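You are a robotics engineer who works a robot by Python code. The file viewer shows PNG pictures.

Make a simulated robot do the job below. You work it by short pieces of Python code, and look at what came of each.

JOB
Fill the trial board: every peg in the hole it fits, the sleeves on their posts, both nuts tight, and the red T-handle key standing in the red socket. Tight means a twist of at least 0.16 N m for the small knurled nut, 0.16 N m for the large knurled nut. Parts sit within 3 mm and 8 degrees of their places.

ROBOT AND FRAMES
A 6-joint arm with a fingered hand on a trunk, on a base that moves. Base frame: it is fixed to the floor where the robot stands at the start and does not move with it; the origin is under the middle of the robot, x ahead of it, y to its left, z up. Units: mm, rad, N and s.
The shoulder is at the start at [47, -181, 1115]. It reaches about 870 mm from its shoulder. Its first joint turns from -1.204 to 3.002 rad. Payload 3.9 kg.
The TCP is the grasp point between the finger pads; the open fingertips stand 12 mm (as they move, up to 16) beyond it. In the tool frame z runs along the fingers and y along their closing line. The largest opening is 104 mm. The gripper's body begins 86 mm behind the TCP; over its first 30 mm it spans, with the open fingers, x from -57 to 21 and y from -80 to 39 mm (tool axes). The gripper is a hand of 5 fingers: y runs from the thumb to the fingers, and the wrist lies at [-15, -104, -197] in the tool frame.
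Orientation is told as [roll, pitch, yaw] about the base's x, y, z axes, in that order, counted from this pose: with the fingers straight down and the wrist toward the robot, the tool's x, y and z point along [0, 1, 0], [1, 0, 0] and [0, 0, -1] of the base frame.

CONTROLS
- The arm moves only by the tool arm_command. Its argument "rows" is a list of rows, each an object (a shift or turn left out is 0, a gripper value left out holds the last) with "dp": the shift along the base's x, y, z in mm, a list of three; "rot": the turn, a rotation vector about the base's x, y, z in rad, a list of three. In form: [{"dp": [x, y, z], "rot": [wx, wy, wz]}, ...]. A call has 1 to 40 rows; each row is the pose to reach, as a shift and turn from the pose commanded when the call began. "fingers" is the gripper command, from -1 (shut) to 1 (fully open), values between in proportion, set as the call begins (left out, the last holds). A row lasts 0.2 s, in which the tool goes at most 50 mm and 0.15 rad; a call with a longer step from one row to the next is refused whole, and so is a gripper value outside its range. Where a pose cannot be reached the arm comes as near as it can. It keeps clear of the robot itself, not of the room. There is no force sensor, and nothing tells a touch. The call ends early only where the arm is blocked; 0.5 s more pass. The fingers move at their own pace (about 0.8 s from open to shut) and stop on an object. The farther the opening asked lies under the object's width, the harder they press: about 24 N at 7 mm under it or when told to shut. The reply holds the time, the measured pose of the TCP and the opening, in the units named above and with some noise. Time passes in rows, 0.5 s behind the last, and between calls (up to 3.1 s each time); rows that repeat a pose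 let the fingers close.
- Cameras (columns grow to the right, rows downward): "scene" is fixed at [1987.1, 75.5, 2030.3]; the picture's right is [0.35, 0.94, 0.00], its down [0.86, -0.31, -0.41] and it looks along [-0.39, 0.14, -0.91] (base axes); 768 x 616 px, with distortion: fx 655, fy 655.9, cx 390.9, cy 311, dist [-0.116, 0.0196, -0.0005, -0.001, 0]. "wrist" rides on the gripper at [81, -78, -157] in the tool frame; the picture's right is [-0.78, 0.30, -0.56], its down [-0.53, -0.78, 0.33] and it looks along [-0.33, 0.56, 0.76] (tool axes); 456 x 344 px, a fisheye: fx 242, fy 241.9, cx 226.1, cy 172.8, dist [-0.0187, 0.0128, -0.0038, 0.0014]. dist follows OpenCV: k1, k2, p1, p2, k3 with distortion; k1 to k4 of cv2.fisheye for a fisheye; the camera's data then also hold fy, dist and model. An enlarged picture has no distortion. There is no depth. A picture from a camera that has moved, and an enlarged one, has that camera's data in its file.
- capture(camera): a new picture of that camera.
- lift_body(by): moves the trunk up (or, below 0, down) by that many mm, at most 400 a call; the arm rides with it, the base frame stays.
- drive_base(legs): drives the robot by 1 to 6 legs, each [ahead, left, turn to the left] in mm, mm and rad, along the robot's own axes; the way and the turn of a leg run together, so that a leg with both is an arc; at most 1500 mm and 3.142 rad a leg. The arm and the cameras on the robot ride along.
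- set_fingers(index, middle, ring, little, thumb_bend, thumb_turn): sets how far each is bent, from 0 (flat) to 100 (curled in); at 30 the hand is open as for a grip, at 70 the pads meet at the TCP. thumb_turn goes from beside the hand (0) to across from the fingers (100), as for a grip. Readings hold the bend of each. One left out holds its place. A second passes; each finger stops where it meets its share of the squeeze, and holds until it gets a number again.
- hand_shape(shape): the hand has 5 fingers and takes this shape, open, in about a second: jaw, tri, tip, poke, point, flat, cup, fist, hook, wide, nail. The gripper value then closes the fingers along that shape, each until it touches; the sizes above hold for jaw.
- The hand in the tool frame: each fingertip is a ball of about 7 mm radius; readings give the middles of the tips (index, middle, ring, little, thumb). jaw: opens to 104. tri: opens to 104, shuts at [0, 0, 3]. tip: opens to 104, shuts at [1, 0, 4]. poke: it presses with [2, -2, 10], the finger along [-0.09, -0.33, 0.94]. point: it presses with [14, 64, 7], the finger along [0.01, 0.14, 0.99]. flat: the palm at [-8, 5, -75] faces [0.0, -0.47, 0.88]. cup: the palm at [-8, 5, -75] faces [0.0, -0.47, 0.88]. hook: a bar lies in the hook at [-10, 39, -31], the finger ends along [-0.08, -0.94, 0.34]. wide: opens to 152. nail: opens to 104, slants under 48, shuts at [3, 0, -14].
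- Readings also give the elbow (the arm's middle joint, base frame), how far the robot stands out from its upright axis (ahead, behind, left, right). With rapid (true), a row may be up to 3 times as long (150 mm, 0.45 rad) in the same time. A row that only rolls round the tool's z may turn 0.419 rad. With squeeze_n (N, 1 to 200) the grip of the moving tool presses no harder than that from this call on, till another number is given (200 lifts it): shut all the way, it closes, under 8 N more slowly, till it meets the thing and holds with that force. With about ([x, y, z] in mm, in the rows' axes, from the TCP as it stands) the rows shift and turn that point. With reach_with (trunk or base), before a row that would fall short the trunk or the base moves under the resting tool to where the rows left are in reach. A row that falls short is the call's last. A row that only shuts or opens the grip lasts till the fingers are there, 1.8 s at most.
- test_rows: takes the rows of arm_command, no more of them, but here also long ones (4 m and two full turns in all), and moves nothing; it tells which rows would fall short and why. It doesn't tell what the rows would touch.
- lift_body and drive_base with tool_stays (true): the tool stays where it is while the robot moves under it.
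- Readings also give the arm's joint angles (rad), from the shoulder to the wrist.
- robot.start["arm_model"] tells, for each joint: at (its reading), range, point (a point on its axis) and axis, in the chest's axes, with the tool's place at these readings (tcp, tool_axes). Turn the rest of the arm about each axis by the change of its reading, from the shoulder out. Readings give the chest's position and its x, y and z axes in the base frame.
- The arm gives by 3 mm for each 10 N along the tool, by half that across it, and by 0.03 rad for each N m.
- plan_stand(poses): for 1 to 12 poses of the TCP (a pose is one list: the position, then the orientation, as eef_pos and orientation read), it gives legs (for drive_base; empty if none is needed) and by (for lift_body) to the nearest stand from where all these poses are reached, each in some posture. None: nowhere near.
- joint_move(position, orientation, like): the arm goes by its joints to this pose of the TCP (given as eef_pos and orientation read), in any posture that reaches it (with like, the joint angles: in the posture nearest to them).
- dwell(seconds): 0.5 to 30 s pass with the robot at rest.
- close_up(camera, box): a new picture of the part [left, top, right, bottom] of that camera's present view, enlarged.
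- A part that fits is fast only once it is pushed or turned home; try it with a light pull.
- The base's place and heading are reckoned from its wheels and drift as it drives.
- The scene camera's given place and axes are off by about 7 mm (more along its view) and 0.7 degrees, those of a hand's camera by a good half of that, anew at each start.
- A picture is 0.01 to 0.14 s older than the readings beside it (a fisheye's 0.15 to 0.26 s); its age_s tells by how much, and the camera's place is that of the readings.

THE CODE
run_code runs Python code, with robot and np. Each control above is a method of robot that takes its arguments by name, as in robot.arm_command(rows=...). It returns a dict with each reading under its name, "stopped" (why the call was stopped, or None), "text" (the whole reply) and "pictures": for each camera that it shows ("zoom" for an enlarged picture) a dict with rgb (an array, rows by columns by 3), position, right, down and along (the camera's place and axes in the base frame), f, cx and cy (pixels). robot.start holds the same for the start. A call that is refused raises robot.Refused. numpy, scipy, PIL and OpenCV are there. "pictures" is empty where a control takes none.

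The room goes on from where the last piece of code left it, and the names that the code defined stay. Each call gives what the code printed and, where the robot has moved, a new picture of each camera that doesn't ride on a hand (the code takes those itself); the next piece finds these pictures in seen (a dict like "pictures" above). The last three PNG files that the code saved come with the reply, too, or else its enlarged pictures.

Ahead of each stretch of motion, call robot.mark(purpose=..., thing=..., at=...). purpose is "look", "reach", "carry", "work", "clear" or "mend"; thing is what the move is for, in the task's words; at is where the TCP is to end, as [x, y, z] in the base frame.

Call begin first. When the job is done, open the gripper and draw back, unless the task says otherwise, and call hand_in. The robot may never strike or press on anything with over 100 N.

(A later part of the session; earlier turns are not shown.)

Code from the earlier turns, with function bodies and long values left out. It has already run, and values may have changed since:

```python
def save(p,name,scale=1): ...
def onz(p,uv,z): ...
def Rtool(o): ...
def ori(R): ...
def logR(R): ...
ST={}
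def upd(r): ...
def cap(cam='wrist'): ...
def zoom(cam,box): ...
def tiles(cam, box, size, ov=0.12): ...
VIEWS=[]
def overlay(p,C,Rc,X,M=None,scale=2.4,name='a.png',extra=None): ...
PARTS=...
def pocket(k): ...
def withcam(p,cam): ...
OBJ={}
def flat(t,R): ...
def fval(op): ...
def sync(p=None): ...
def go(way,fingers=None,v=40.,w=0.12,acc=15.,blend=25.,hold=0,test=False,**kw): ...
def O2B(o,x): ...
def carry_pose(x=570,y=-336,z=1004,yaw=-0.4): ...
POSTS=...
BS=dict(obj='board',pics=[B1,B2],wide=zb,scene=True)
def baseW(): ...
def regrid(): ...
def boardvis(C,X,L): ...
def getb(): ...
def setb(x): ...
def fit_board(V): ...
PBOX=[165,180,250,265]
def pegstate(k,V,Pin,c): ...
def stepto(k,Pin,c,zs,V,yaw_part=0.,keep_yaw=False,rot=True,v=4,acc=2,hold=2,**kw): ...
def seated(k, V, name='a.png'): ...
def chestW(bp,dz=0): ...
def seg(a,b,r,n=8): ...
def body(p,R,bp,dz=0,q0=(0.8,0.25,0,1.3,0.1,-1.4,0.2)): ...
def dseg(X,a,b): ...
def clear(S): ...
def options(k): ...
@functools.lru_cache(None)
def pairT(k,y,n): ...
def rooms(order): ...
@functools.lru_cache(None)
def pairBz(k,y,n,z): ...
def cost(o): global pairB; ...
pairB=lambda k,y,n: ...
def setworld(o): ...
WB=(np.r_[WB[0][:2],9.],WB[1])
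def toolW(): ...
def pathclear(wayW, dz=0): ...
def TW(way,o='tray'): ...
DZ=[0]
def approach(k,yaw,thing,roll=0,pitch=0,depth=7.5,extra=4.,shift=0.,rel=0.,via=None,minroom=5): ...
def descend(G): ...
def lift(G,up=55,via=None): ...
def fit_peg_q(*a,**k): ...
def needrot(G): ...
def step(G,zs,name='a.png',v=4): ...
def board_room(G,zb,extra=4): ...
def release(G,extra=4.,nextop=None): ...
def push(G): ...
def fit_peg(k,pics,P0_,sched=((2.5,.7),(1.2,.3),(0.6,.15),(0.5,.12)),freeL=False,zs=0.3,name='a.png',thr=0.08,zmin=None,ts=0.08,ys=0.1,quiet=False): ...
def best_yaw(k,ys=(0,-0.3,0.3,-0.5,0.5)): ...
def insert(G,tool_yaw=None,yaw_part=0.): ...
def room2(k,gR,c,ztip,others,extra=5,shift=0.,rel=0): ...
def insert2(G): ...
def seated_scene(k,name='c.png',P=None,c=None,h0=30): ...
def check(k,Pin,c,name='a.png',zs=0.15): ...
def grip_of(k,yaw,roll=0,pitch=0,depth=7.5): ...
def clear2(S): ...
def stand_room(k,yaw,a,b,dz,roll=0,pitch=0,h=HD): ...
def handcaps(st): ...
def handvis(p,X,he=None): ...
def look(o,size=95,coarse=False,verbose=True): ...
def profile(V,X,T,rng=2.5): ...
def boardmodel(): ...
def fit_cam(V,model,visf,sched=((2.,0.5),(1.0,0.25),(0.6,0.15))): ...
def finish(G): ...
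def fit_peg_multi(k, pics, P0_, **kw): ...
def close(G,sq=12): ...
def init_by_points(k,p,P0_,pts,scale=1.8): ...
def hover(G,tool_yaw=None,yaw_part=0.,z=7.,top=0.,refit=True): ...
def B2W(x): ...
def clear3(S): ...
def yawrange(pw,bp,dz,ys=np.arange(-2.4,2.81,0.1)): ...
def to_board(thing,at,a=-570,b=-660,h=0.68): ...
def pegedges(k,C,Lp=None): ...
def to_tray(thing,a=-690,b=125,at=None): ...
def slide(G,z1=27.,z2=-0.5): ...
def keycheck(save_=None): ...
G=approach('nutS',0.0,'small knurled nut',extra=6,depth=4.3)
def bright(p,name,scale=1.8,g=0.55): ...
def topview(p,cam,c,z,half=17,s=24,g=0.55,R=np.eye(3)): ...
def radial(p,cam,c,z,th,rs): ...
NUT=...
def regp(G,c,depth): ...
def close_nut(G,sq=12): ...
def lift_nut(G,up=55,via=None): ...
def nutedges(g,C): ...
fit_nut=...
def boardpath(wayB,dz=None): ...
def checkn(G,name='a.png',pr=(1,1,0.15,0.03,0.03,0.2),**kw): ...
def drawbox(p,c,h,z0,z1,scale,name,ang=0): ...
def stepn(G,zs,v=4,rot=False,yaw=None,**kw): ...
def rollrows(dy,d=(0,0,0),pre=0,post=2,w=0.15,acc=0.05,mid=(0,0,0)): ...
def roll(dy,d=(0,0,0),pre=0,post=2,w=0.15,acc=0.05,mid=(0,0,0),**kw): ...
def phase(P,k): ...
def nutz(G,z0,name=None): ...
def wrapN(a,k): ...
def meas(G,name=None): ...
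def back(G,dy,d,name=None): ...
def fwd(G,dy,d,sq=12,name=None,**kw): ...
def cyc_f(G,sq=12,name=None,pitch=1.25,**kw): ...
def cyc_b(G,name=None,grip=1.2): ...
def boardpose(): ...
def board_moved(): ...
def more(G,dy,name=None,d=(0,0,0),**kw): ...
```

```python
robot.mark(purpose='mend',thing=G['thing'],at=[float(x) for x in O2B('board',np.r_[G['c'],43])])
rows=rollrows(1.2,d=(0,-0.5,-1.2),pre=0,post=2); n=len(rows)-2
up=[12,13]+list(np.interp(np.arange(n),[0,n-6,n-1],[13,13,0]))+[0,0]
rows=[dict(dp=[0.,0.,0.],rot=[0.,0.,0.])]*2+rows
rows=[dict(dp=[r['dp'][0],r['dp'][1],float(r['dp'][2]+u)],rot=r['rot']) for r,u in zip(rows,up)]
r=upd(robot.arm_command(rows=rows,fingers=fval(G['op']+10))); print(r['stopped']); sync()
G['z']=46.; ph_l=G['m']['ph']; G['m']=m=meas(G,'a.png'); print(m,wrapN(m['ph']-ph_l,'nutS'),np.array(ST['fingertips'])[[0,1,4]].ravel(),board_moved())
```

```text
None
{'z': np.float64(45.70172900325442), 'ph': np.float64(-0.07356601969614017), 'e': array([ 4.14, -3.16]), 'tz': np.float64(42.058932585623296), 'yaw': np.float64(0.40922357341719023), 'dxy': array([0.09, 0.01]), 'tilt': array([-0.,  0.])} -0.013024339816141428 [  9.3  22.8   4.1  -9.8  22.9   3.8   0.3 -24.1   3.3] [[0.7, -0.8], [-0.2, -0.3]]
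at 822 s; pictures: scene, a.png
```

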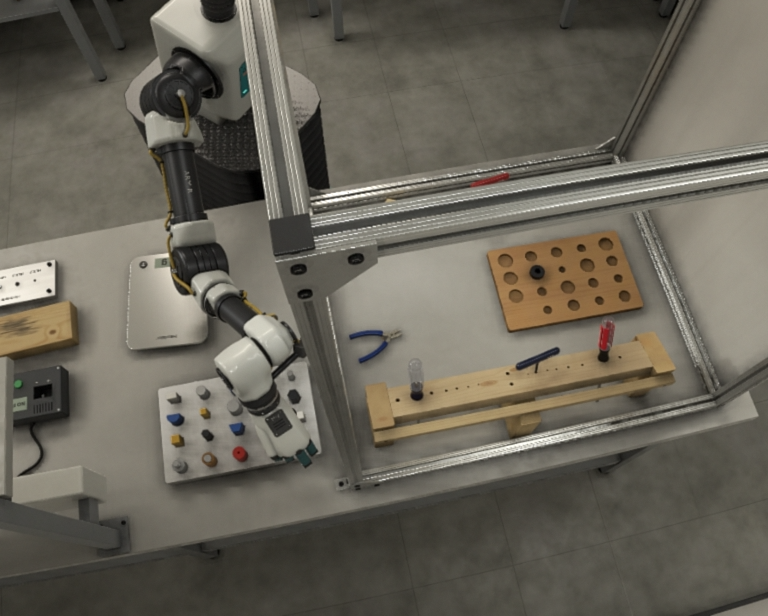

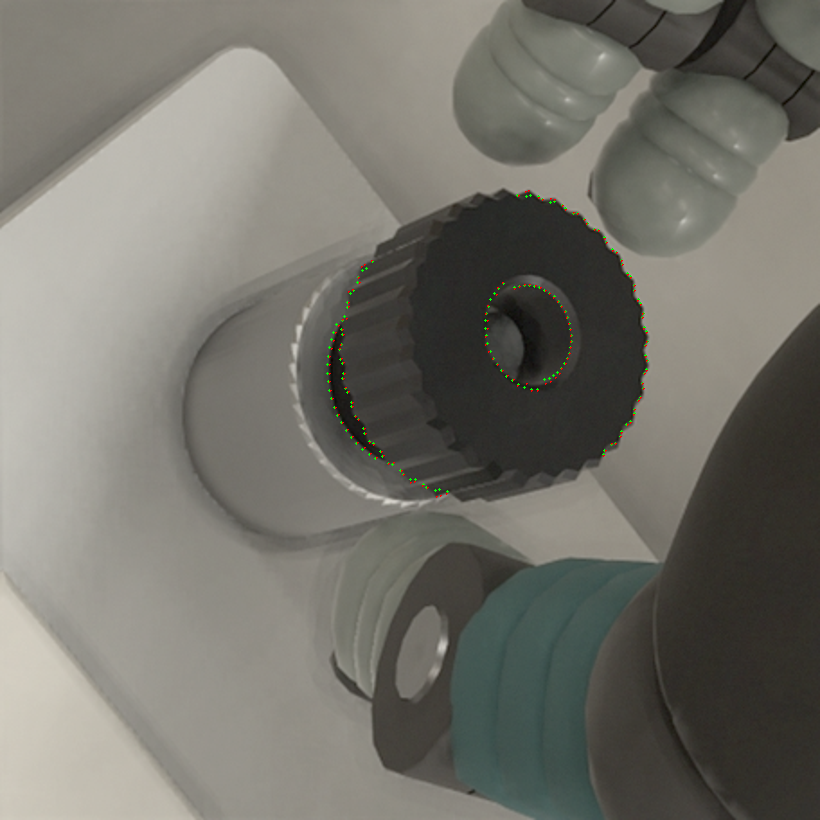

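```python
print(BS.keys(),WB if 'WB' in globals() else None)
def refit_scene():
    old=BS['cam']; V=dict(obj='board',pics=tiles('scene',[152,355,326,490],125),cam=old); model=boardmodel()
    fit_cam(V,model,boardvis,((6,2.),(4,1.2),(2.5,.8),(1.5,0.4),(0.7,0.15)))
    C0,R0_=old; C1,R1=V['cam']; Rm=R0_.T@R1; tm=C0-Rm@C1   # new board frame in the old one
    print('n',V['n'],'res %.2f'%V['res'],'shift',tm.round(1),'turn',logR(Rm).round(4).tolist(),'nutS post moved',(Rm@np.r_[POSTS['nutS']['c'],0]+tm-np.r_[POSTS['nutS']['c'],0]).round(1))
    return V,tm,Rm
POSTS['nutS']['on']=(25,46.5)
Vs,tm,Rm=refit_scene(); p=zoom('scene',[150,350,330,495]); overlay(p,*Vs['cam'],boardmodel()[0],scale=1.3,name='a.png')
```

```text
dict_keys(['obj', 'pics', 'wide', 'scene', 'cam', 'M', 'n', 'res']) (array([ 183.74, -718.63,    9.  ]), array([[ 1., -0.,  0.],
       [ 0.,  1.,  0.],
       [ 0.,  0.,  1.]]))
n 526 res 0.09 shift [-1.6  1.   0.9] turn [0.0021, 0.0026, 0.0139] nutS post moved [-3.2  2.   1. ]
at 822 s; pictures: a.png
```

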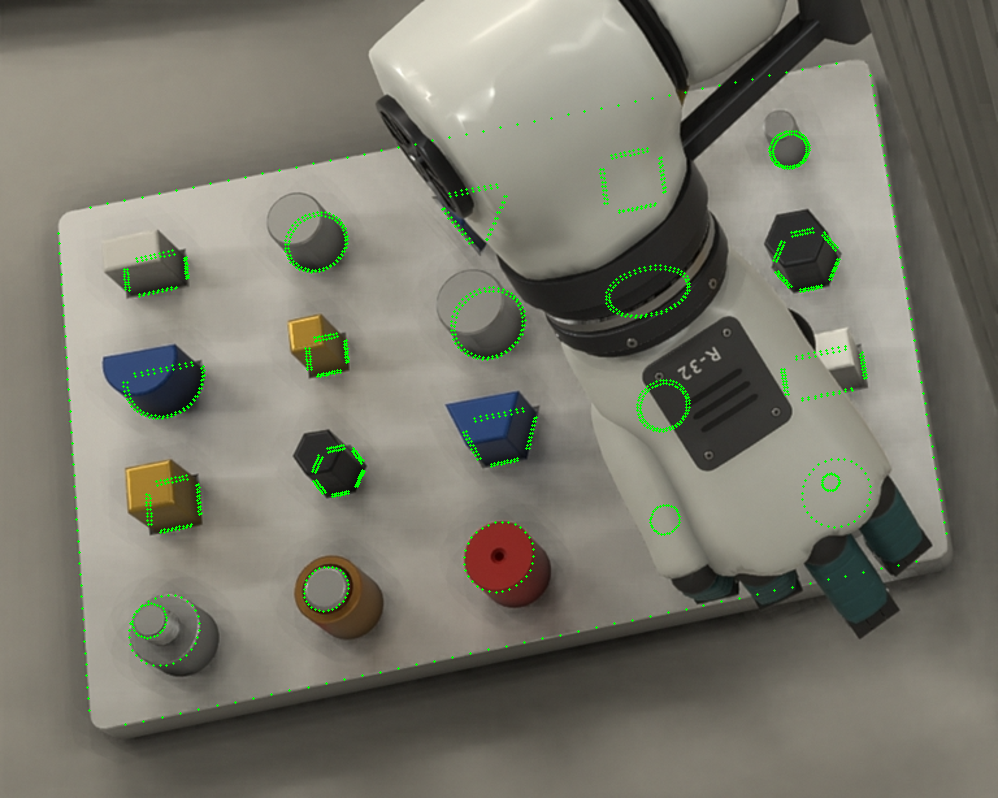

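```python
robot.mark(purpose='work',thing=G['thing'],at=[float(x) for x in O2B('board',np.r_[G['c'],43])])
EAX=np.array([0.,0.3,0.])
m=G['m']=meas(G); roll(0.12,d=np.r_[-m['e'],42.7-m['tz']],post=2,w=0.06,acc=0.04); m=G['m']=meas(G); print(m)
roll(-0.1,d=np.r_[-0.7*m['e'],0],pre=3,post=2,fingers=-1,squeeze_n=24,w=0.05); m0=m; m=G['m']=meas(G,'a.png')
print('hand %.3f nut %.3f'%(m['yaw']-m0['yaw'],wrapN(m['ph']-m0['ph'],'nutS')),m['e'],m['tz'],np.array(ST['fingertips'])[[0,1,4]].ravel())
```

```text
{'z': np.float64(45.635610176865995), 'ph': np.float64(-0.07607398790626603), 'e': array([ 0.28, -0.32]), 'tz': np.float64(43.74696745849599), 'yaw': np.float64(0.5246485526838789), 'dxy': array([0.1, 0. ]), 'tilt': array([-0.01,  0.  ])}
hand -0.094 nut -0.007 [-0.52  0.43] 43.29258344882899 [  9.6  14.6   3.9  -8.5  16.    4.   -1.8 -16.6   3.2]
at 825 s; pictures: scene, a.png
```

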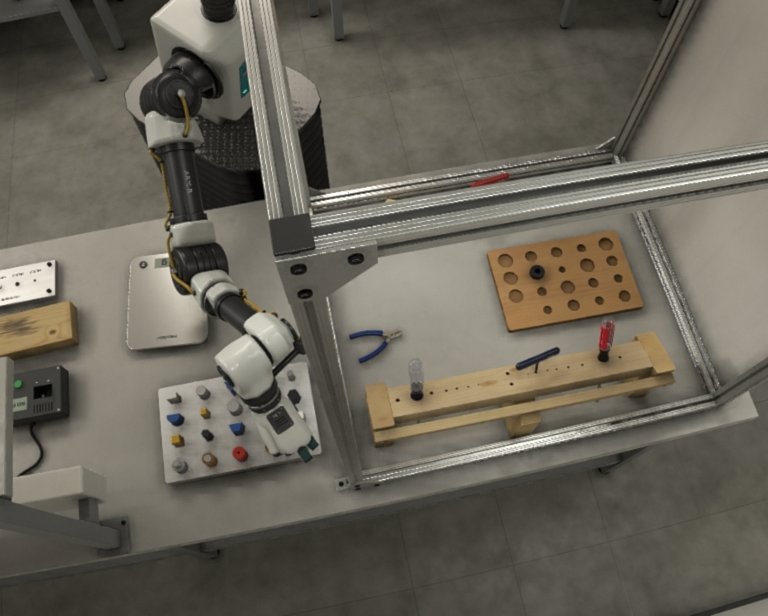

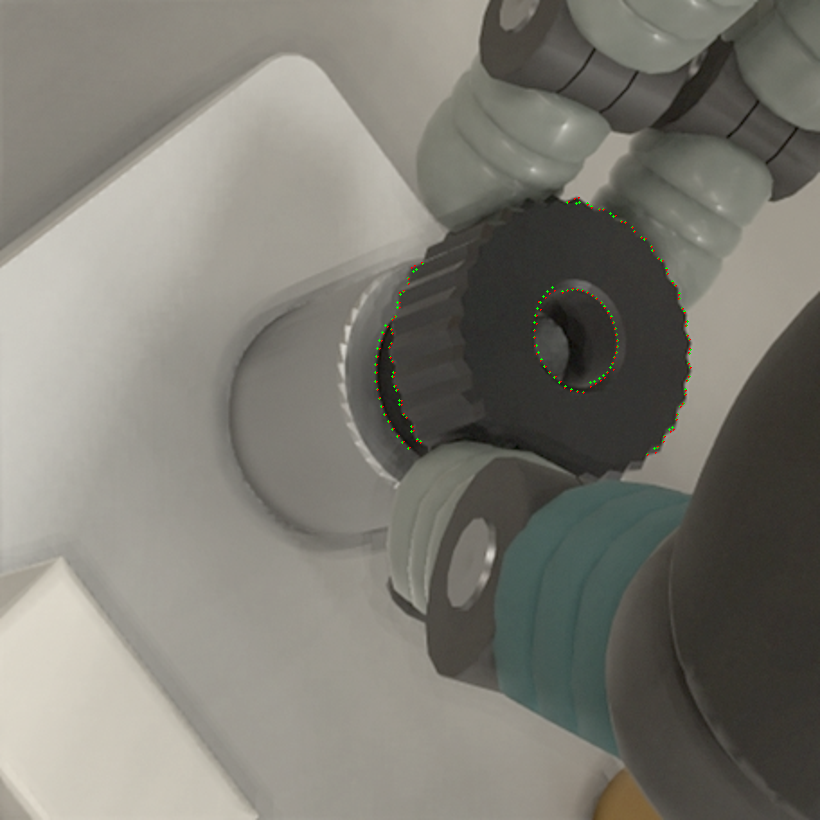

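```python
def xdir(G): y=G['m']['yaw']; return np.array([-np.sin(y),np.cos(y),0])
m=more(G,-0.1,'a.png',w=0.05,d=-0.5*xdir(G))
m=more(G,-0.1,'b.png',w=0.05,d=-0.3*xdir(G))
```

```text
more: nut top 45.99 hand turned -0.098 nut moved (mod tooth) 0.002 slip 0.100 | tool err [-0.67 -0.29] z 43.2 yaw 0.332 [ 10.   14.4   4.2  -8.5  16.    4.   -1.5 -15.3   2.6]
more: nut top 45.76 hand turned -0.090 nut moved (mod tooth) 0.001 slip 0.090 | tool err [-0.32 -0.07] z 43.2 yaw 0.243 [  9.6  14.1   4.3  -8.5  16.    4.   -2.5 -16.2   2.5]
at 828 s; pictures: scene, a.png, b.png
```

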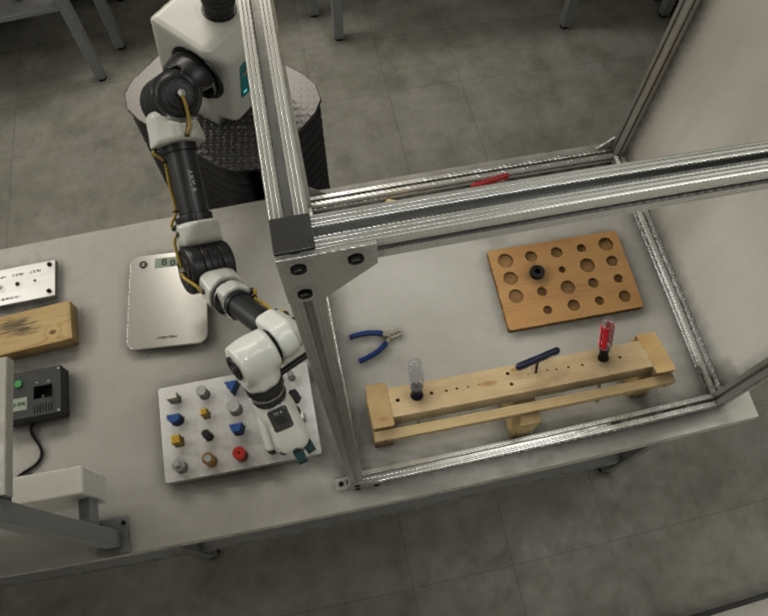

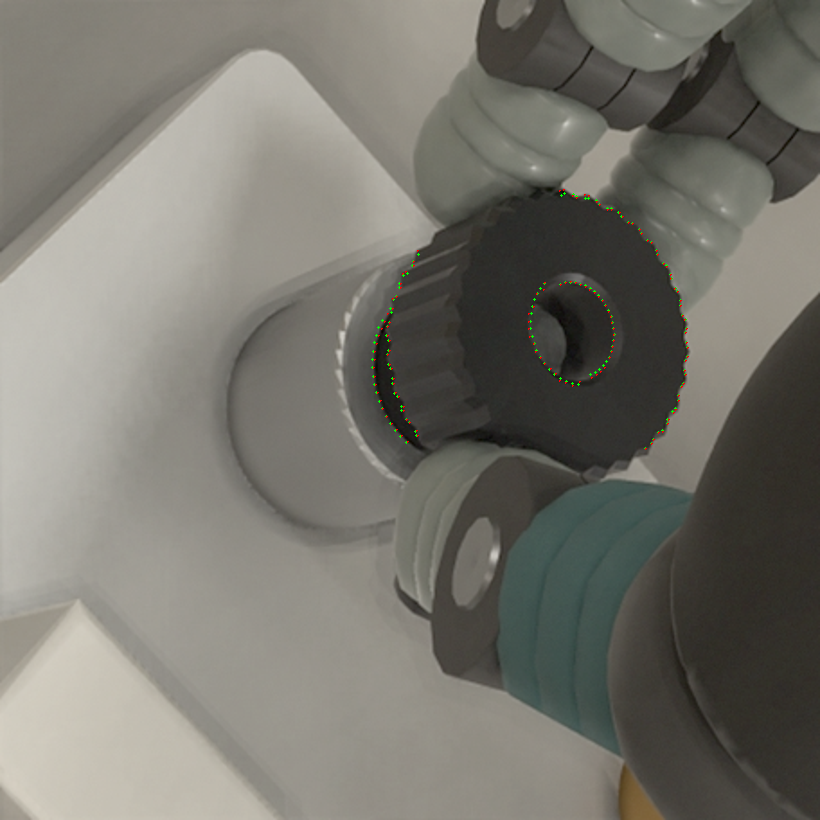

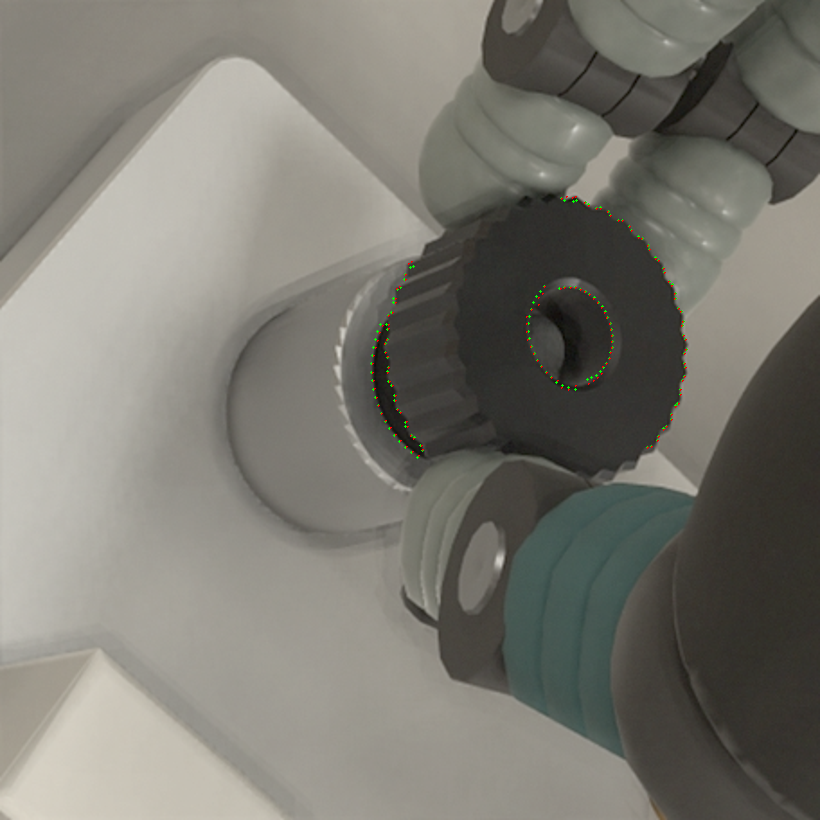

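```python
def yaws(n=3):
    o=[]
    for i in range(n):
        V=look('board',verbose=False); o.append(np.r_[ori(V['tool'][1]),V['tool'][0]])
    return np.array(o)
Y1=yaws(); print(G['m']['yaw'],Y1.round(4).tolist(),ST['orientation'],ST['joint angles'])
robot.mark(purpose='clear',thing=G['thing'],at=[float(a) for a in carry_pose()[0]])
r=upd(robot.arm_command(rows=[dict(dp=[0.,0.,0.],rot=[0.,0.,0.])]*2,fingers=fval(G['op']+9)))
Y2=yaws(); print(Y2.round(4).tolist(),ST['orientation'],ST['joint angles']); print('spring back',(Y2.mean(0)-Y1.mean(0)).round(4).tolist())
l=G['m']; m=G['m']=meas(G,'a.png'); print(m,wrapN(m['ph']-l['ph'],'nutS'))
```

```text
0.24279788216654452 [[0.0011, 0.0071, 0.2428, 69.861, 115.8631, 43.1211], [0.0011, 0.0072, 0.2428, 69.8643, 115.8682, 43.1159], [0.0011, 0.0071, 0.2428, 69.8607, 115.8657, 43.1261]] [0.002, 0.004, 0.038] [0.97, 0.653, 0.0, 1.285, 0.312, -1.499, 0.312]
[[0.0006, 0.0068, 0.2325, 70.8402, 114.2865, 43.738], [-0.0003, 0.0064, 0.2326, 70.8258, 114.3229, 43.6869], [-0.0005, 0.0061, 0.2325, 70.8107, 114.3138, 43.6854]] [0.001, 0.003, 0.03] [0.972, 0.651, 0.0, 1.285, 0.304, -1.501, 0.319]
spring back [-0.0012, -0.0007, -0.0102, 0.9636, -1.5579, 0.5824]
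{'z': np.float64(45.72626299126413), 'ph': np.float64(-0.07488069679527207), 'e': array([ 0.63, -1.62]), 'tz': np.float64(43.68809975254169), 'yaw': np.float64(0.2325273373142908), 'dxy': array([ 0.03, -0.12]), 'tilt': array([-0.  ,  0.01])} 0.005543446991323295
at 829 s; pictures: scene, a.png
```

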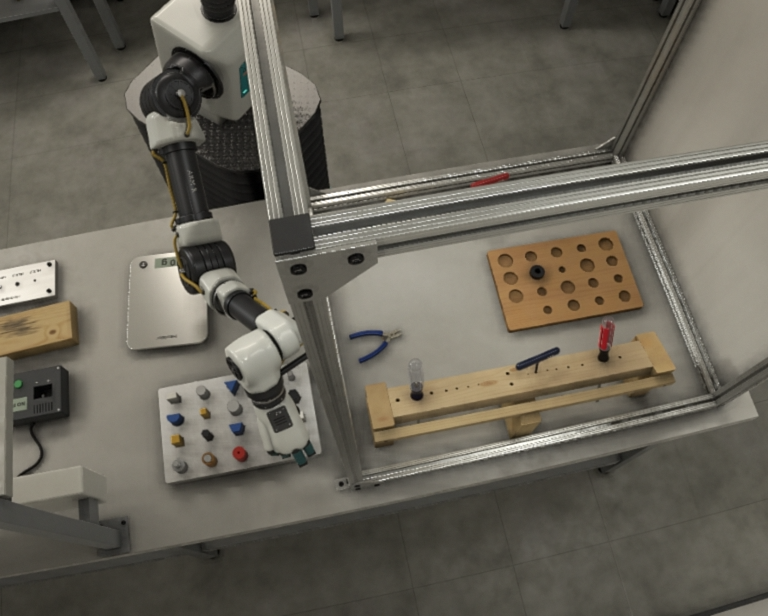

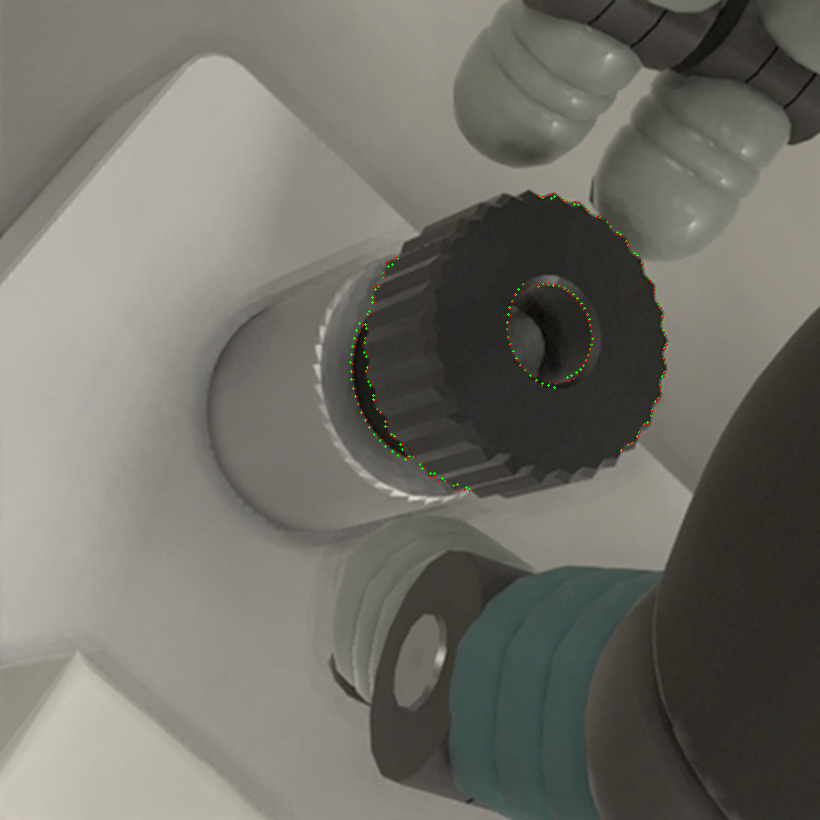

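```python
def leave(G,up=120):
    k=G['k']; ST['held']=None; PARTS[k]['where']='board'
    r=upd(robot.lift_body(by=up)); DZ[0]+=up; print(r['stopped'],ST['trunk travel left (down, up)']); sync()
    cp,cR=carry_pose(z=1004+DZ[0]); tB,RB=OBJ['board']; cl=boardpath([(RB.T@(cp-tB),RB.T@cR)]); print(cl); assert cl[0][0]>15
    go([(cp,cR)],v=38,acc=7,hold=2)
leave(G)
def update_board():
    global WB
    Vs,tm,Rm=refit_scene(); t,R=flat(np.r_[tm[:2],0],Rm); BS['cam']=Vs['cam']; WB=(WB[0]+WB[1]@np.r_[tm[:2],0],WB[1]@R); print(WB[0])
update_board(); V=look('board'); setworld('board'); print(baseW())
p=zoom('scene',[150,350,330,495]); save(p,'a.png',1.3)
for yaw in (-0.3,-0.55,-0.7):
    print(yaw,[ (a_,b_,stand_room('nutL',yaw,a_,b_,0)) for a_,b_ in ((-715,155),(-740,155),(-760,155),(-740,125))])
```

```text
None [-305.0, 152.0]
((55.0, 'posts'), np.False_)
n 639 res 0.07 shift [-1.5  1.1  1.1] turn [0.0031, 0.004, 0.0134] nutS post moved [-3.   2.   1.2]
[ 182.26 -717.57    9.  ]
board n 319 res 0.07 tool [-111.6   238.16  203.51] [-0.003, 0.001, 0.401] | obj [1605.97  142.83  804.4 ] [0.0019, 0.0002, -0.043]
[-570.99 -669.84    0.82]
-0.3 [(-715, 155, (18.0, 'key')), (-740, 155, (23.0, 'key')), (-760, 155, (26.0, 'key')), (-740, 125, (21.0, 'key'))]
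-0.55 [(-715, 155, (38.0, 'key')), (-740, 155, (42.0, 'key')), (-760, 155, (46.0, 'key')), (-740, 125, (41.0, 'key'))]
-0.7 [(-715, 155, (49.0, 'key')), (-740, 155, (53.0, 'key')), (-760, 155, (58.0, 'key')), (-740, 125, (51.0, 'key'))]
at 834 s; pictures: scene, a.png
```

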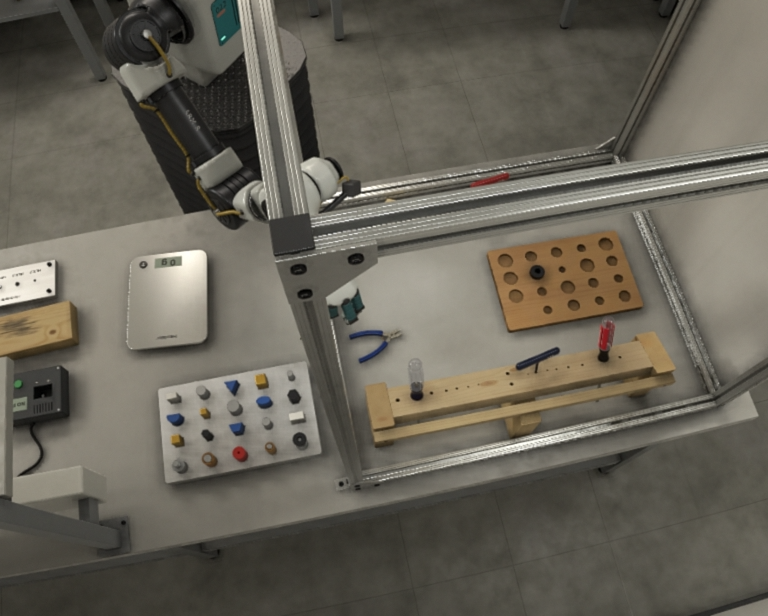

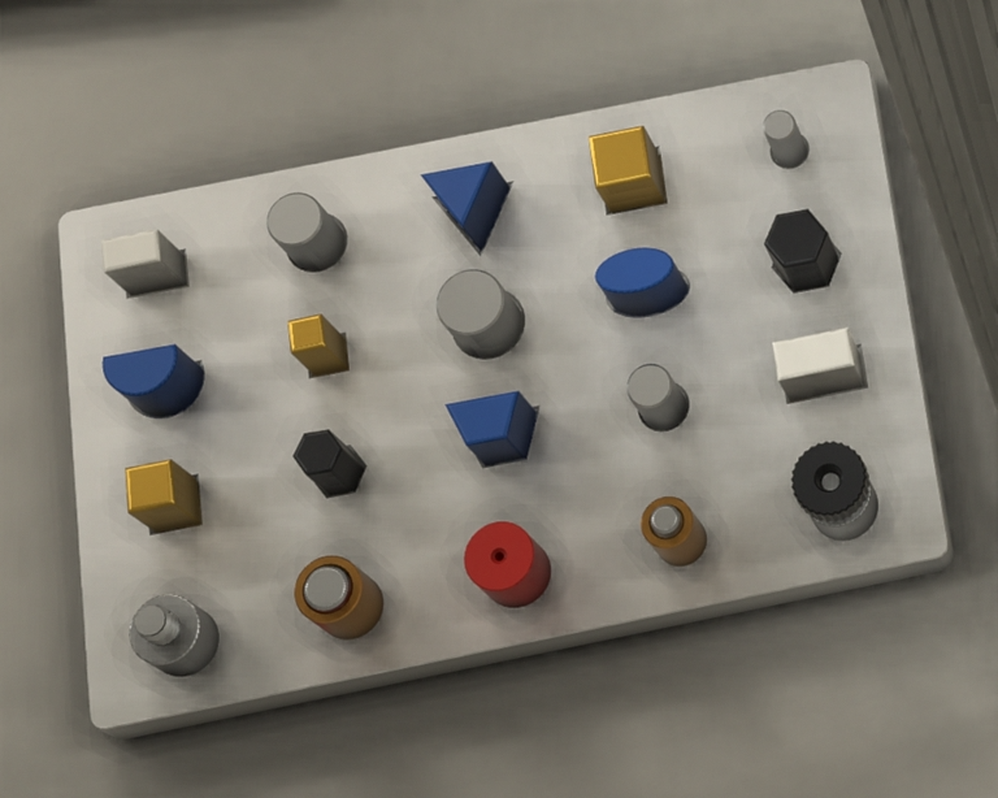

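```python
V=to_tray('large knurled nut',a=-730,b=145,at=np.r_[pocket('nutL'),13]); keycheck()
G=approach('nutL',-0.55,'large knurled nut',extra=6,depth=4.5)
aH=zoom('wrist',PBOX); VH=VIEWS[-1]; c2=pocket('nutL')+PARTS['nutL']['off']
NUT['nutL'].update(r0=14.85,r1=15.5,rb=6.2,rc=7.0,H=13.25)
for N in (30,32,34,36,37,38,40):
    NUT['nutL']['N']=N
    print(N,end=' '); Pn=fit_nut('nutL',aH,(np.r_[c2,14.],np.eye(3)),cam=VH['cam'],pr=(2,2,0.05,0.001,0.001,0.2),free=('r0','r1','rb','rc','H'),name=None,use=('top','bot','cham','bore'))
bright(aH,'a.png')
```

```text
coarse tray score 0.247 [  0. -10.   2.]
tray n 829 res 0.27 tool [-44.9   64.51 214.16] [0.001, 0.0, 0.015] | obj [1457.45  872.58  794.16] [-0.0014, 0.0002, -0.0604]
base [-702.62  140.93    0.42]
key: red px 6596 6636 shared 6592
room (11.0, 'table') 
tray n 600 res 0.19 tool [-22.32 -57.37  31.07] [-0.002, 0.002, -0.553] | obj [1457.84  871.45  793.9 ] [0.0002, -0.0005, -0.0631]
30 nut nutL top [-20.76 -58.67  14.  ] axis [-0.0, -0.0, 1.0] bore 26/0.04 bot 39/0.04 cham 20/0.04 top 50/0.03 {'r0': np.float64(14.97), 'r1': np.float64(15.53), 'rb': np.float64(6.22), 'rc': np.float64(6.89), 'H': np.float64(12.84)}
32 nut nutL top [-20.77 -58.68  14.  ] axis [-0.0, -0.0, 1.0] bore 25/0.04 bot 45/0.12 cham 19/0.04 top 54/0.10 {'r0': np.float64(15.05), 'r1': np.float64(15.42), 'rb': np.float64(6.21), 'rc': np.float64(6.88), 'H': np.float64(12.94)}
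34 nut nutL top [-20.77 -58.69  14.  ] axis [-0.0, 0.0, 1.0] bore 26/0.05 bot 48/0.14 cham 19/0.06 top 57/0.11 {'r0': np.float64(15.01), 'r1': np.float64(15.43), 'rb': np.float64(6.21), 'rc': np.float64(6.89), 'H': np.float64(13.01)}
36 nut nutL top [-20.77 -58.72  14.  ] axis [-0.0, -0.0, 1.0] bore 26/0.05 bot 46/0.15 cham 20/0.05 top 59/0.11 {'r0': np.float64(14.96), 'r1': np.float64(15.46), 'rb': np.float64(6.19), 'rc': np.float64(6.91), 'H': np.float64(13.1)}
37 nut nutL top [-20.75 -58.72  14.  ] axis [-0.0, -0.0, 1.0] bore 25/0.05 bot 51/0.18 cham 19/0.05 top 62/0.14 {'r0': np.float64(15.05), 'r1': np.float64(15.33), 'rb': np.float64(6.19), 'rc': np.float64(6.92), 'H': np.float64(13.07)}
38 nut nutL top [-20.75 -58.67  14.  ] axis [-0.0, -0.0, 1.0] bore 26/0.05 bot 53/0.16 cham 20/0.04 top 63/0.14 {'r0': np.float64(15.08), 'r1': np.float64(15.41), 'rb': np.float64(6.22), 'rc': np.float64(6.89), 'H': np.float64(12.93)}
40 nut nutL top [-20.79 -58.71  14.  ] axis [-0.0, -0.0, 1.0] bore 26/0.06 bot 55/0.09 cham 19/0.04 top 68/0.12 {'r0': np.float64(15.05), 'r1': np.float64(15.42), 'rb': np.float64(6.19), 'rc': np.float64(6.89), 'H': np.float64(13.02)}
at 847 s; pictures: scene, a.png
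```

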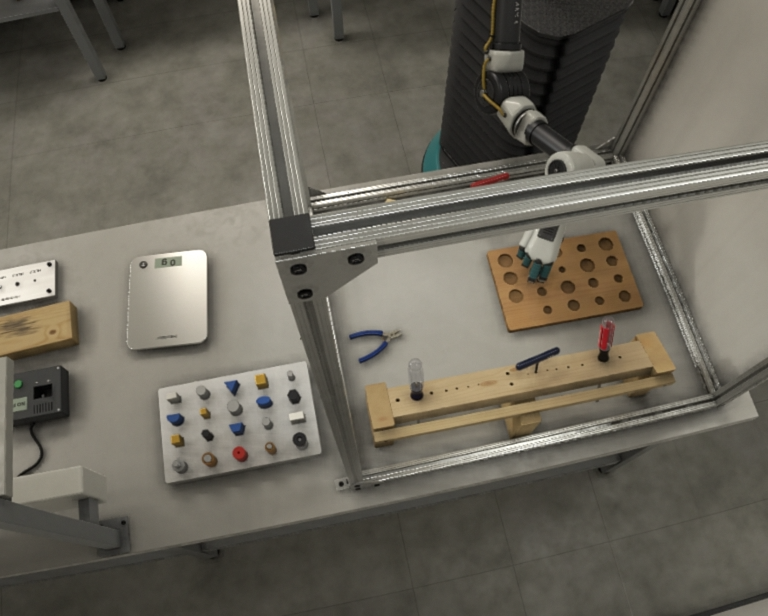

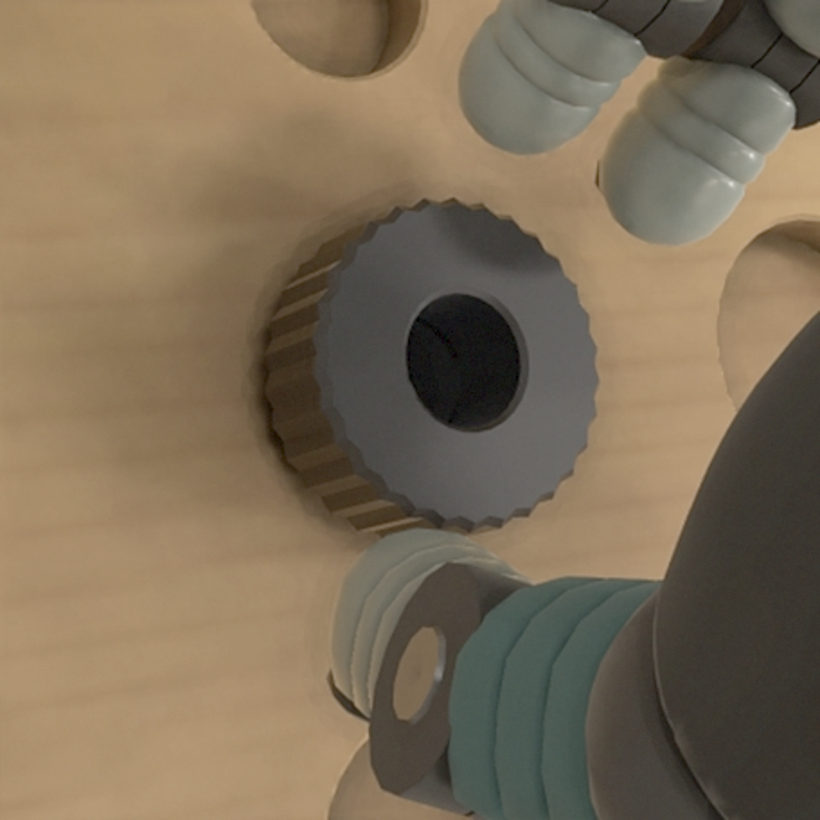

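```python
NUT['nutL'].update(N=30,r0=14.97,r1=15.53,rb=6.22,rc=6.89,H=12.9)
regp(G,[-20.76,-58.67],4.6)
descend(G); close_nut(G)
```

```text
tray n 582 res 0.26 tool [-21.39 -58.17  14.04] [0.001, -0.004, -0.545] | obj [1459.06  872.59  794.81] [0.0012, -0.0002, -0.0619]
want [-20.85 -58.62  12.9 ] tips [  9.   24.8   3.9  -8.6  24.8   2.9  -0.8 -26.    2.7]
tray n 579 res 0.24 tool [-20.09 -58.61  13.68] [-0.0, 0.005, -0.553] | obj [1459.17  871.81  794.28] [0.0028, 0.0004, -0.0605]
open 23.4 tips [  9.4  18.5   3.9  -9.   18.9   4.   -0.8 -21.    2.6]
nut nutL top [-0.33 -0.03 -0.32] axis [-0.008, -0.001, -1.0] bore 25/0.04 bot 32/0.06 cham 19/0.06 col 10/0.18 top 51/0.04 {}
prior [-0.4  -0.54 -0.32]
at 850 s; pictures: scene, a.png
```

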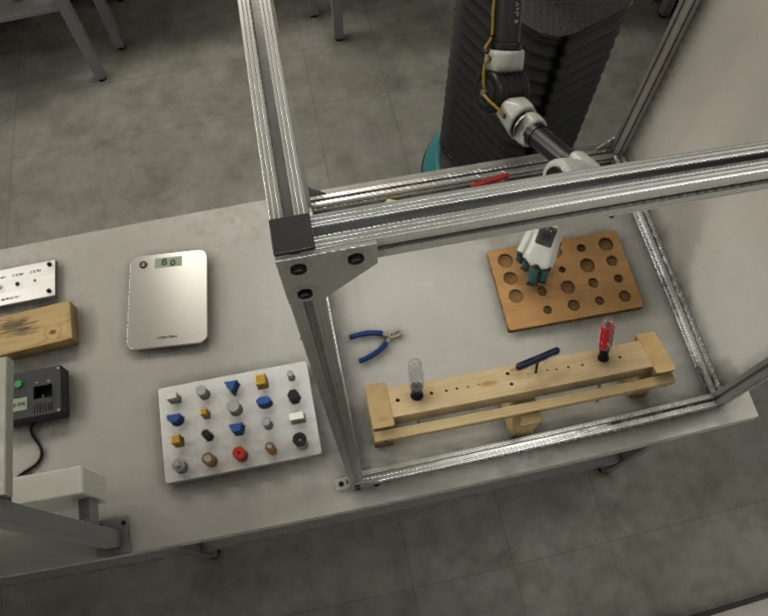

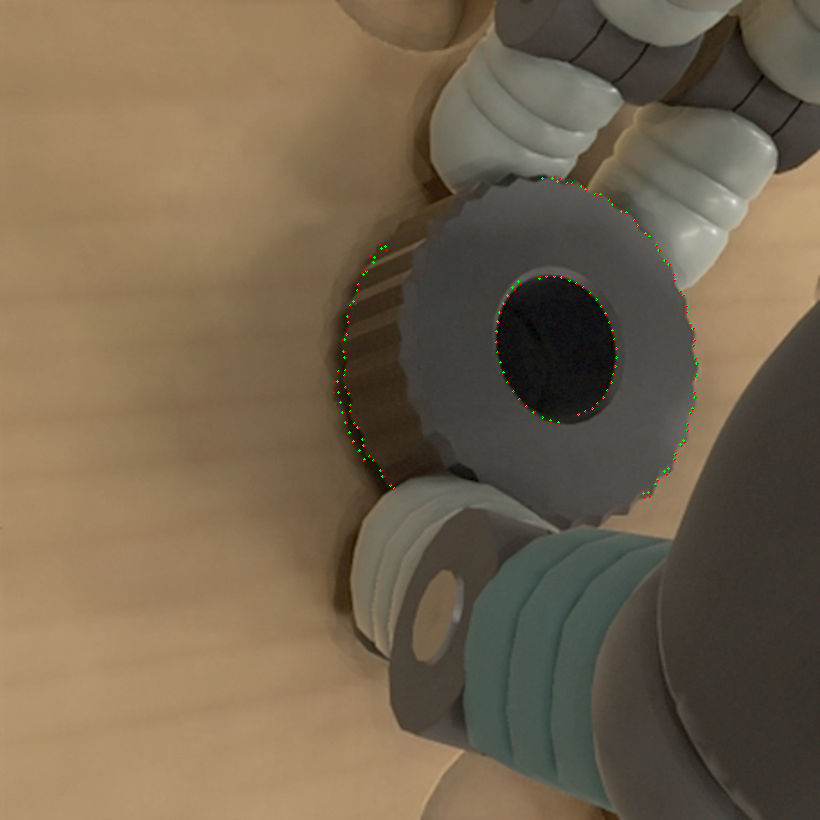

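```python
KV=[G['V']]; save(G['V']['plain'],'c.png',2)
lift_nut(G); keycheck()
P_=fit_nut('nutL',G['pic'],G['P'],pr=(2,2,0.1,0.005,0.005,0.2),free=('rk',),name=None)
V=look('tray'); KV.append(V); save(V['plain'],'a.png',2)
tB,RB=OBJ['board']; tT,RTt=OBJ['tray']; pw=B2W(np.r_[POSTS['nutL']['c'],46])
for h,dz in ((0.7,-120),(0.82,-80),(0.82,-120),(0.9,-100)):
    print(h,dz,' | '.join('%d: %s %s %s %s'%(b,*sum(yawrange(pw,(-572,b,h),dz),())) for b in (-700,-740,-780,-820,-860)))
```

```text
room on the way up (22.0, 'table')
nut nutL top [-0.27 -0.15 -0.29] axis [-0.025, -0.014, -1.0] bore 25/0.03 bot 32/0.11 cham 19/0.04 col 10/0.22 top 50/0.04 {}
open 23.2
key: red px 6596 6628 shared 6589
nut nutL top [-0.26 -0.15 -0.28] axis [-0.025, -0.014, -1.0] bore 25/0.04 bot 32/0.11 cham 19/0.04 col 7/0.03 top 50/0.03 {'rk': np.float64(10.76)}
tray n 710 res 0.28 tool [-44.32  67.82 204.56] [-0.007, -0.006, 0.019] | obj [1456.84  872.92  796.19] [0.0032, 0.0013, -0.0586]
0.7 -120 -700: -1.3 str 1.1 ik2 | -740: -1.2 str 1.1 ik2 | -780: -1.2 ik2 1.2 ik2 | -820: -1.1 ik2 1.2 ik4 | -860: -0.9 str 1.2 ik2
0.82 -80 -700: -1.3 str 1.0 ik2 | -740: -1.3 ik2 1.1 ik2 | -780: -1.2 str 1.2 ik2 | -820: -1.1 str 1.2 ik4 | -860: -1.0 str 1.2 ik4
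0.82 -120 -700: -1.4 str 1.1 ik2 | -740: -1.4 ik2 1.2 ik4 | -780: -1.3 str 1.3 ik2 | -820: -1.2 str 1.3 ik4 | -860: -1.1 str 1.3 ik4
0.9 -100 -700: 0.1 ik4 -0.1 ik4 | -740: 0.1 ik4 -0.1 ik4 | -780: -1.4 ik2 1.3 ik4 | -820: -1.3 ik2 1.3 ik4 | -860: -1.2 ik2 1.3 ik2
at 852 s; pictures: scene, c.png, b.png, a.png
```

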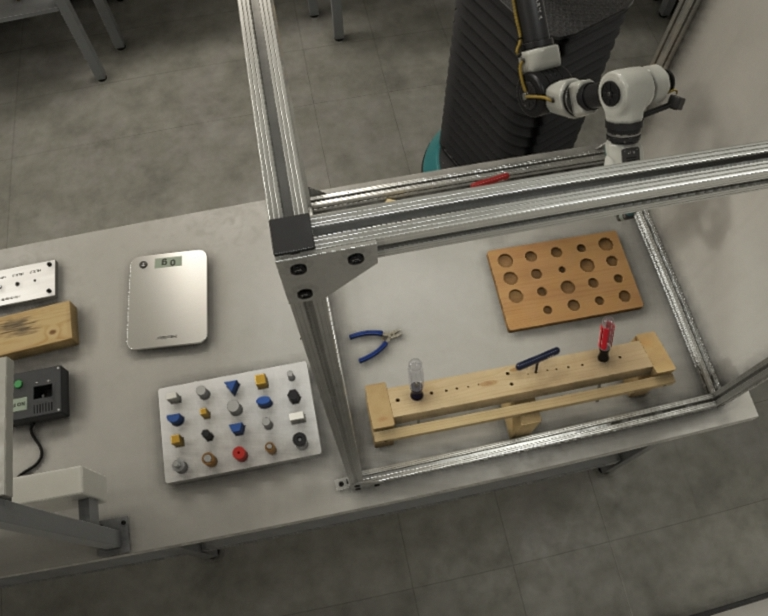

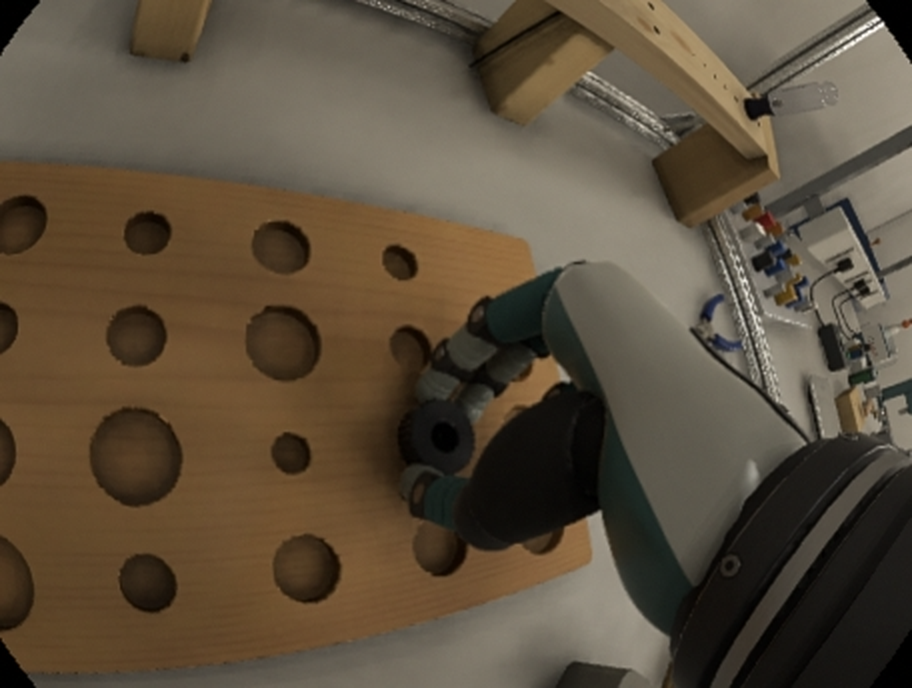

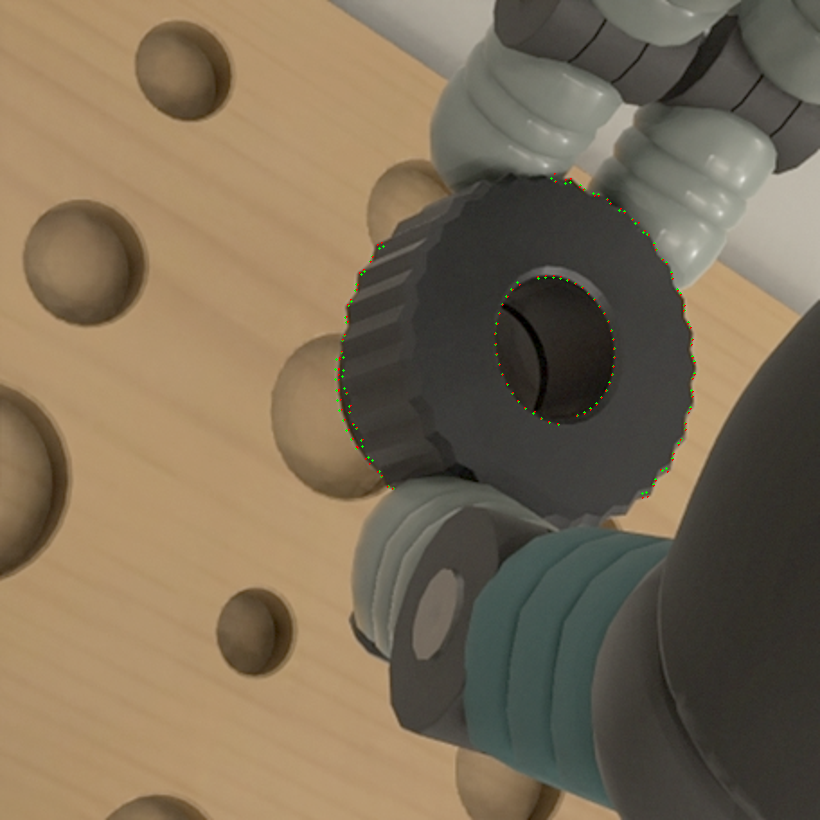

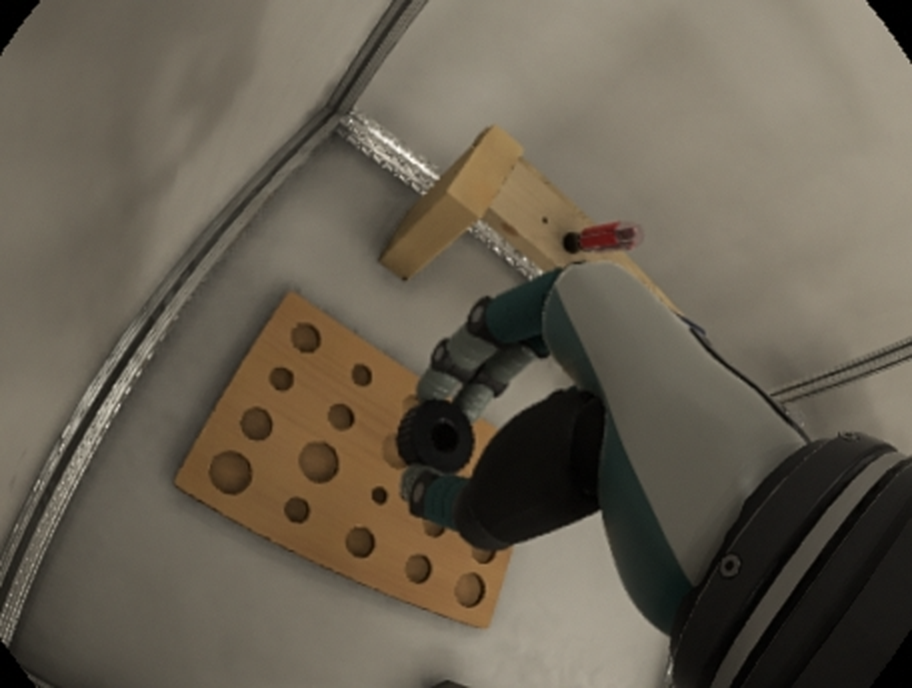

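```python
NUT['nutL']['rk']=10.8
sc=withcam(cap('scene'),BS['cam'])
def S2W(uv,z): return (WB[0]+WB[1]@onz(sc,uv,z)).round(0).tolist()
for nm,uv,z in (('floor leg',(101,78),-803),('floor leg2',(120,48),-803),('floor leg3',(338,38),-803),('shelf foot',(112,535),-25),('box',(68,390),20),('wood',(76,322),15),('scale',(128,345),-5),('scale',(207,255),-5)): print(nm,S2W(uv,z))
p=zoom('scene',[0,330,220,600]); save(p,'a.png',1.4)
for z in (100,200,300,380): print(z,S2W((104,475),z),S2W((84,468),z),S2W((12,360),z))
```

```text
floor leg [-1623.0, -1313.0, -794.0]
floor leg2 [-1782.0, -1233.0, -794.0]
floor leg3 [-1639.0, -296.0, -794.0]
shelf foot [354.0, -982.0, -16.0]
box [68.0, -1044.0, 29.0]
wood [-80.0, -1030.0, 24.0]
scale [-18.0, -928.0, 4.0]
scale [-197.0, -750.0, 4.0]
100 [268.0, -943.0, 109.0] [250.0, -979.0, 109.0] [20.0, -1118.0, 109.0]
200 [293.0, -903.0, 209.0] [276.0, -936.0, 209.0] [67.0, -1063.0, 209.0]
300 [318.0, -863.0, 309.0] [303.0, -893.0, 309.0] [113.0, -1008.0, 309.0]
380 [338.0, -831.0, 389.0] [324.0, -858.0, 389.0] [151.0, -963.0, 389.0]
at 852 s; pictures: a.png
```

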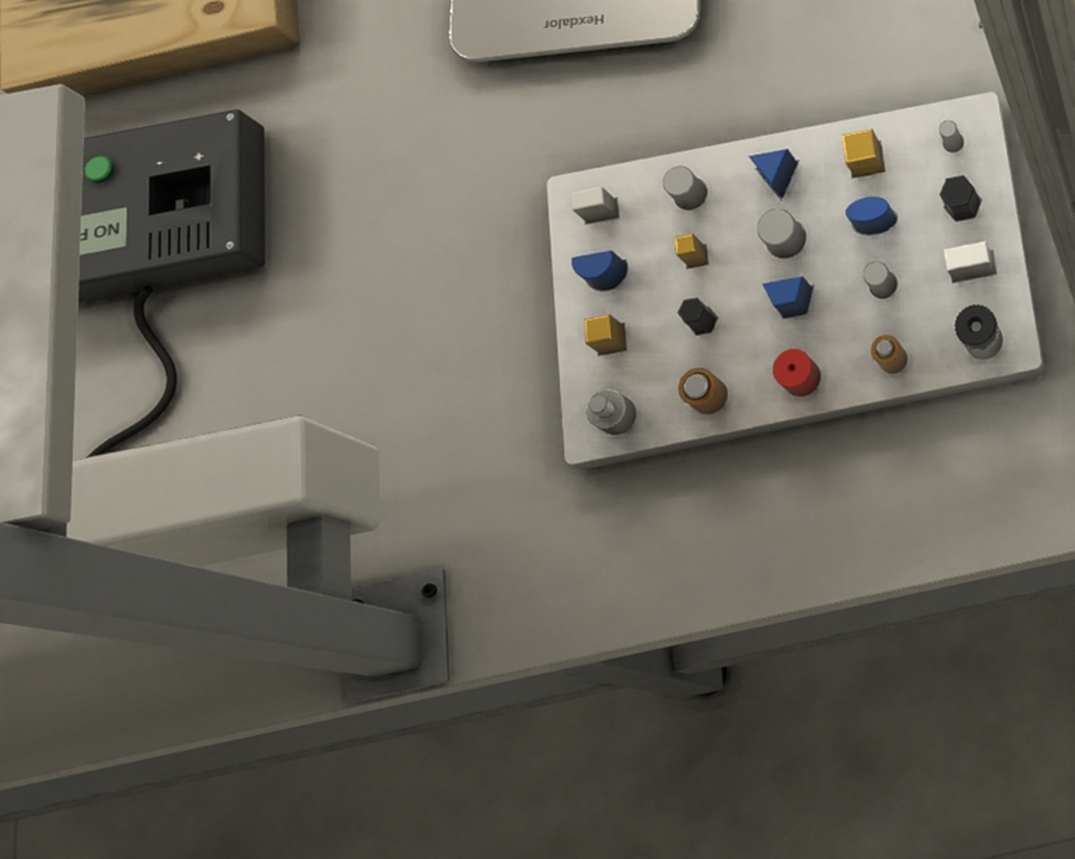

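```python
def dbox(X,lo,hi): return np.linalg.norm(np.maximum(np.maximum(np.array(lo)-X,X-np.array(hi)),0),axis=1)
SH=dict(shelf=((130,-2000,340),(400,-955,420)),strip=((235,-2000,20),(310,-935,130)),upright=((330,-1005,-16),(380,-960,900)))
_clear0=clear
def clear(S):
    X,r=S[:,:3],S[:,3]; return min([_clear0(S)]+[(round(float((dbox(X,*b)-r).min()),0),n) for n,b in SH.items()])
pw=B2W(np.r_[POSTS['nutL']['c'],46])
for z in (0,28,148):
    print(z,[(y,clear(body(pw+[0,0,z],Rtool([0,0,y]),(-572,-730,0.82),-120 if z<100 else 0)[0])) for y in (-1.3,-1.,-0.5,0,0.2,0.4,0.6,0.8,1.0)])
```

```text
0 [(-1.3, (41.0, 'strip')), (-1.0, (44.0, 'strip')), (-0.5, (41.0, 'strip')), (0, (44.0, 'strip')), (0.2, (45.0, 'strip')), (0.4, (45.0, 'strip')), (0.6, (40.0, 'strip')), (0.8, (36.0, 'strip')), (1.0, (33.0, 'strip'))]
28 [(-1.3, (41.0, 'strip')), (-1.0, (44.0, 'strip')), (-0.5, (41.0, 'strip')), (0, (46.0, 'strip')), (0.2, (46.0, 'strip')), (0.4, (44.0, 'shelf')), (0.6, (32.0, 'shelf')), (0.8, (23.0, 'shelf')), (1.0, (16.0, 'shelf'))]
148 [(-1.3, (84.0, 'shelf')), (-1.0, (81.0, 'shelf')), (-0.5, (78.0, 'shelf')), (0, (61.0, 'shelf')), (0.2, (41.0, 'shelf')), (0.4, (22.0, 'shelf')), (0.6, (5.0, 'shelf')), (0.8, (-9.0, 'shelf')), (1.0, (-20.0, 'shelf'))]
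at 852 s; pictures: none, as the robot has not moved
```

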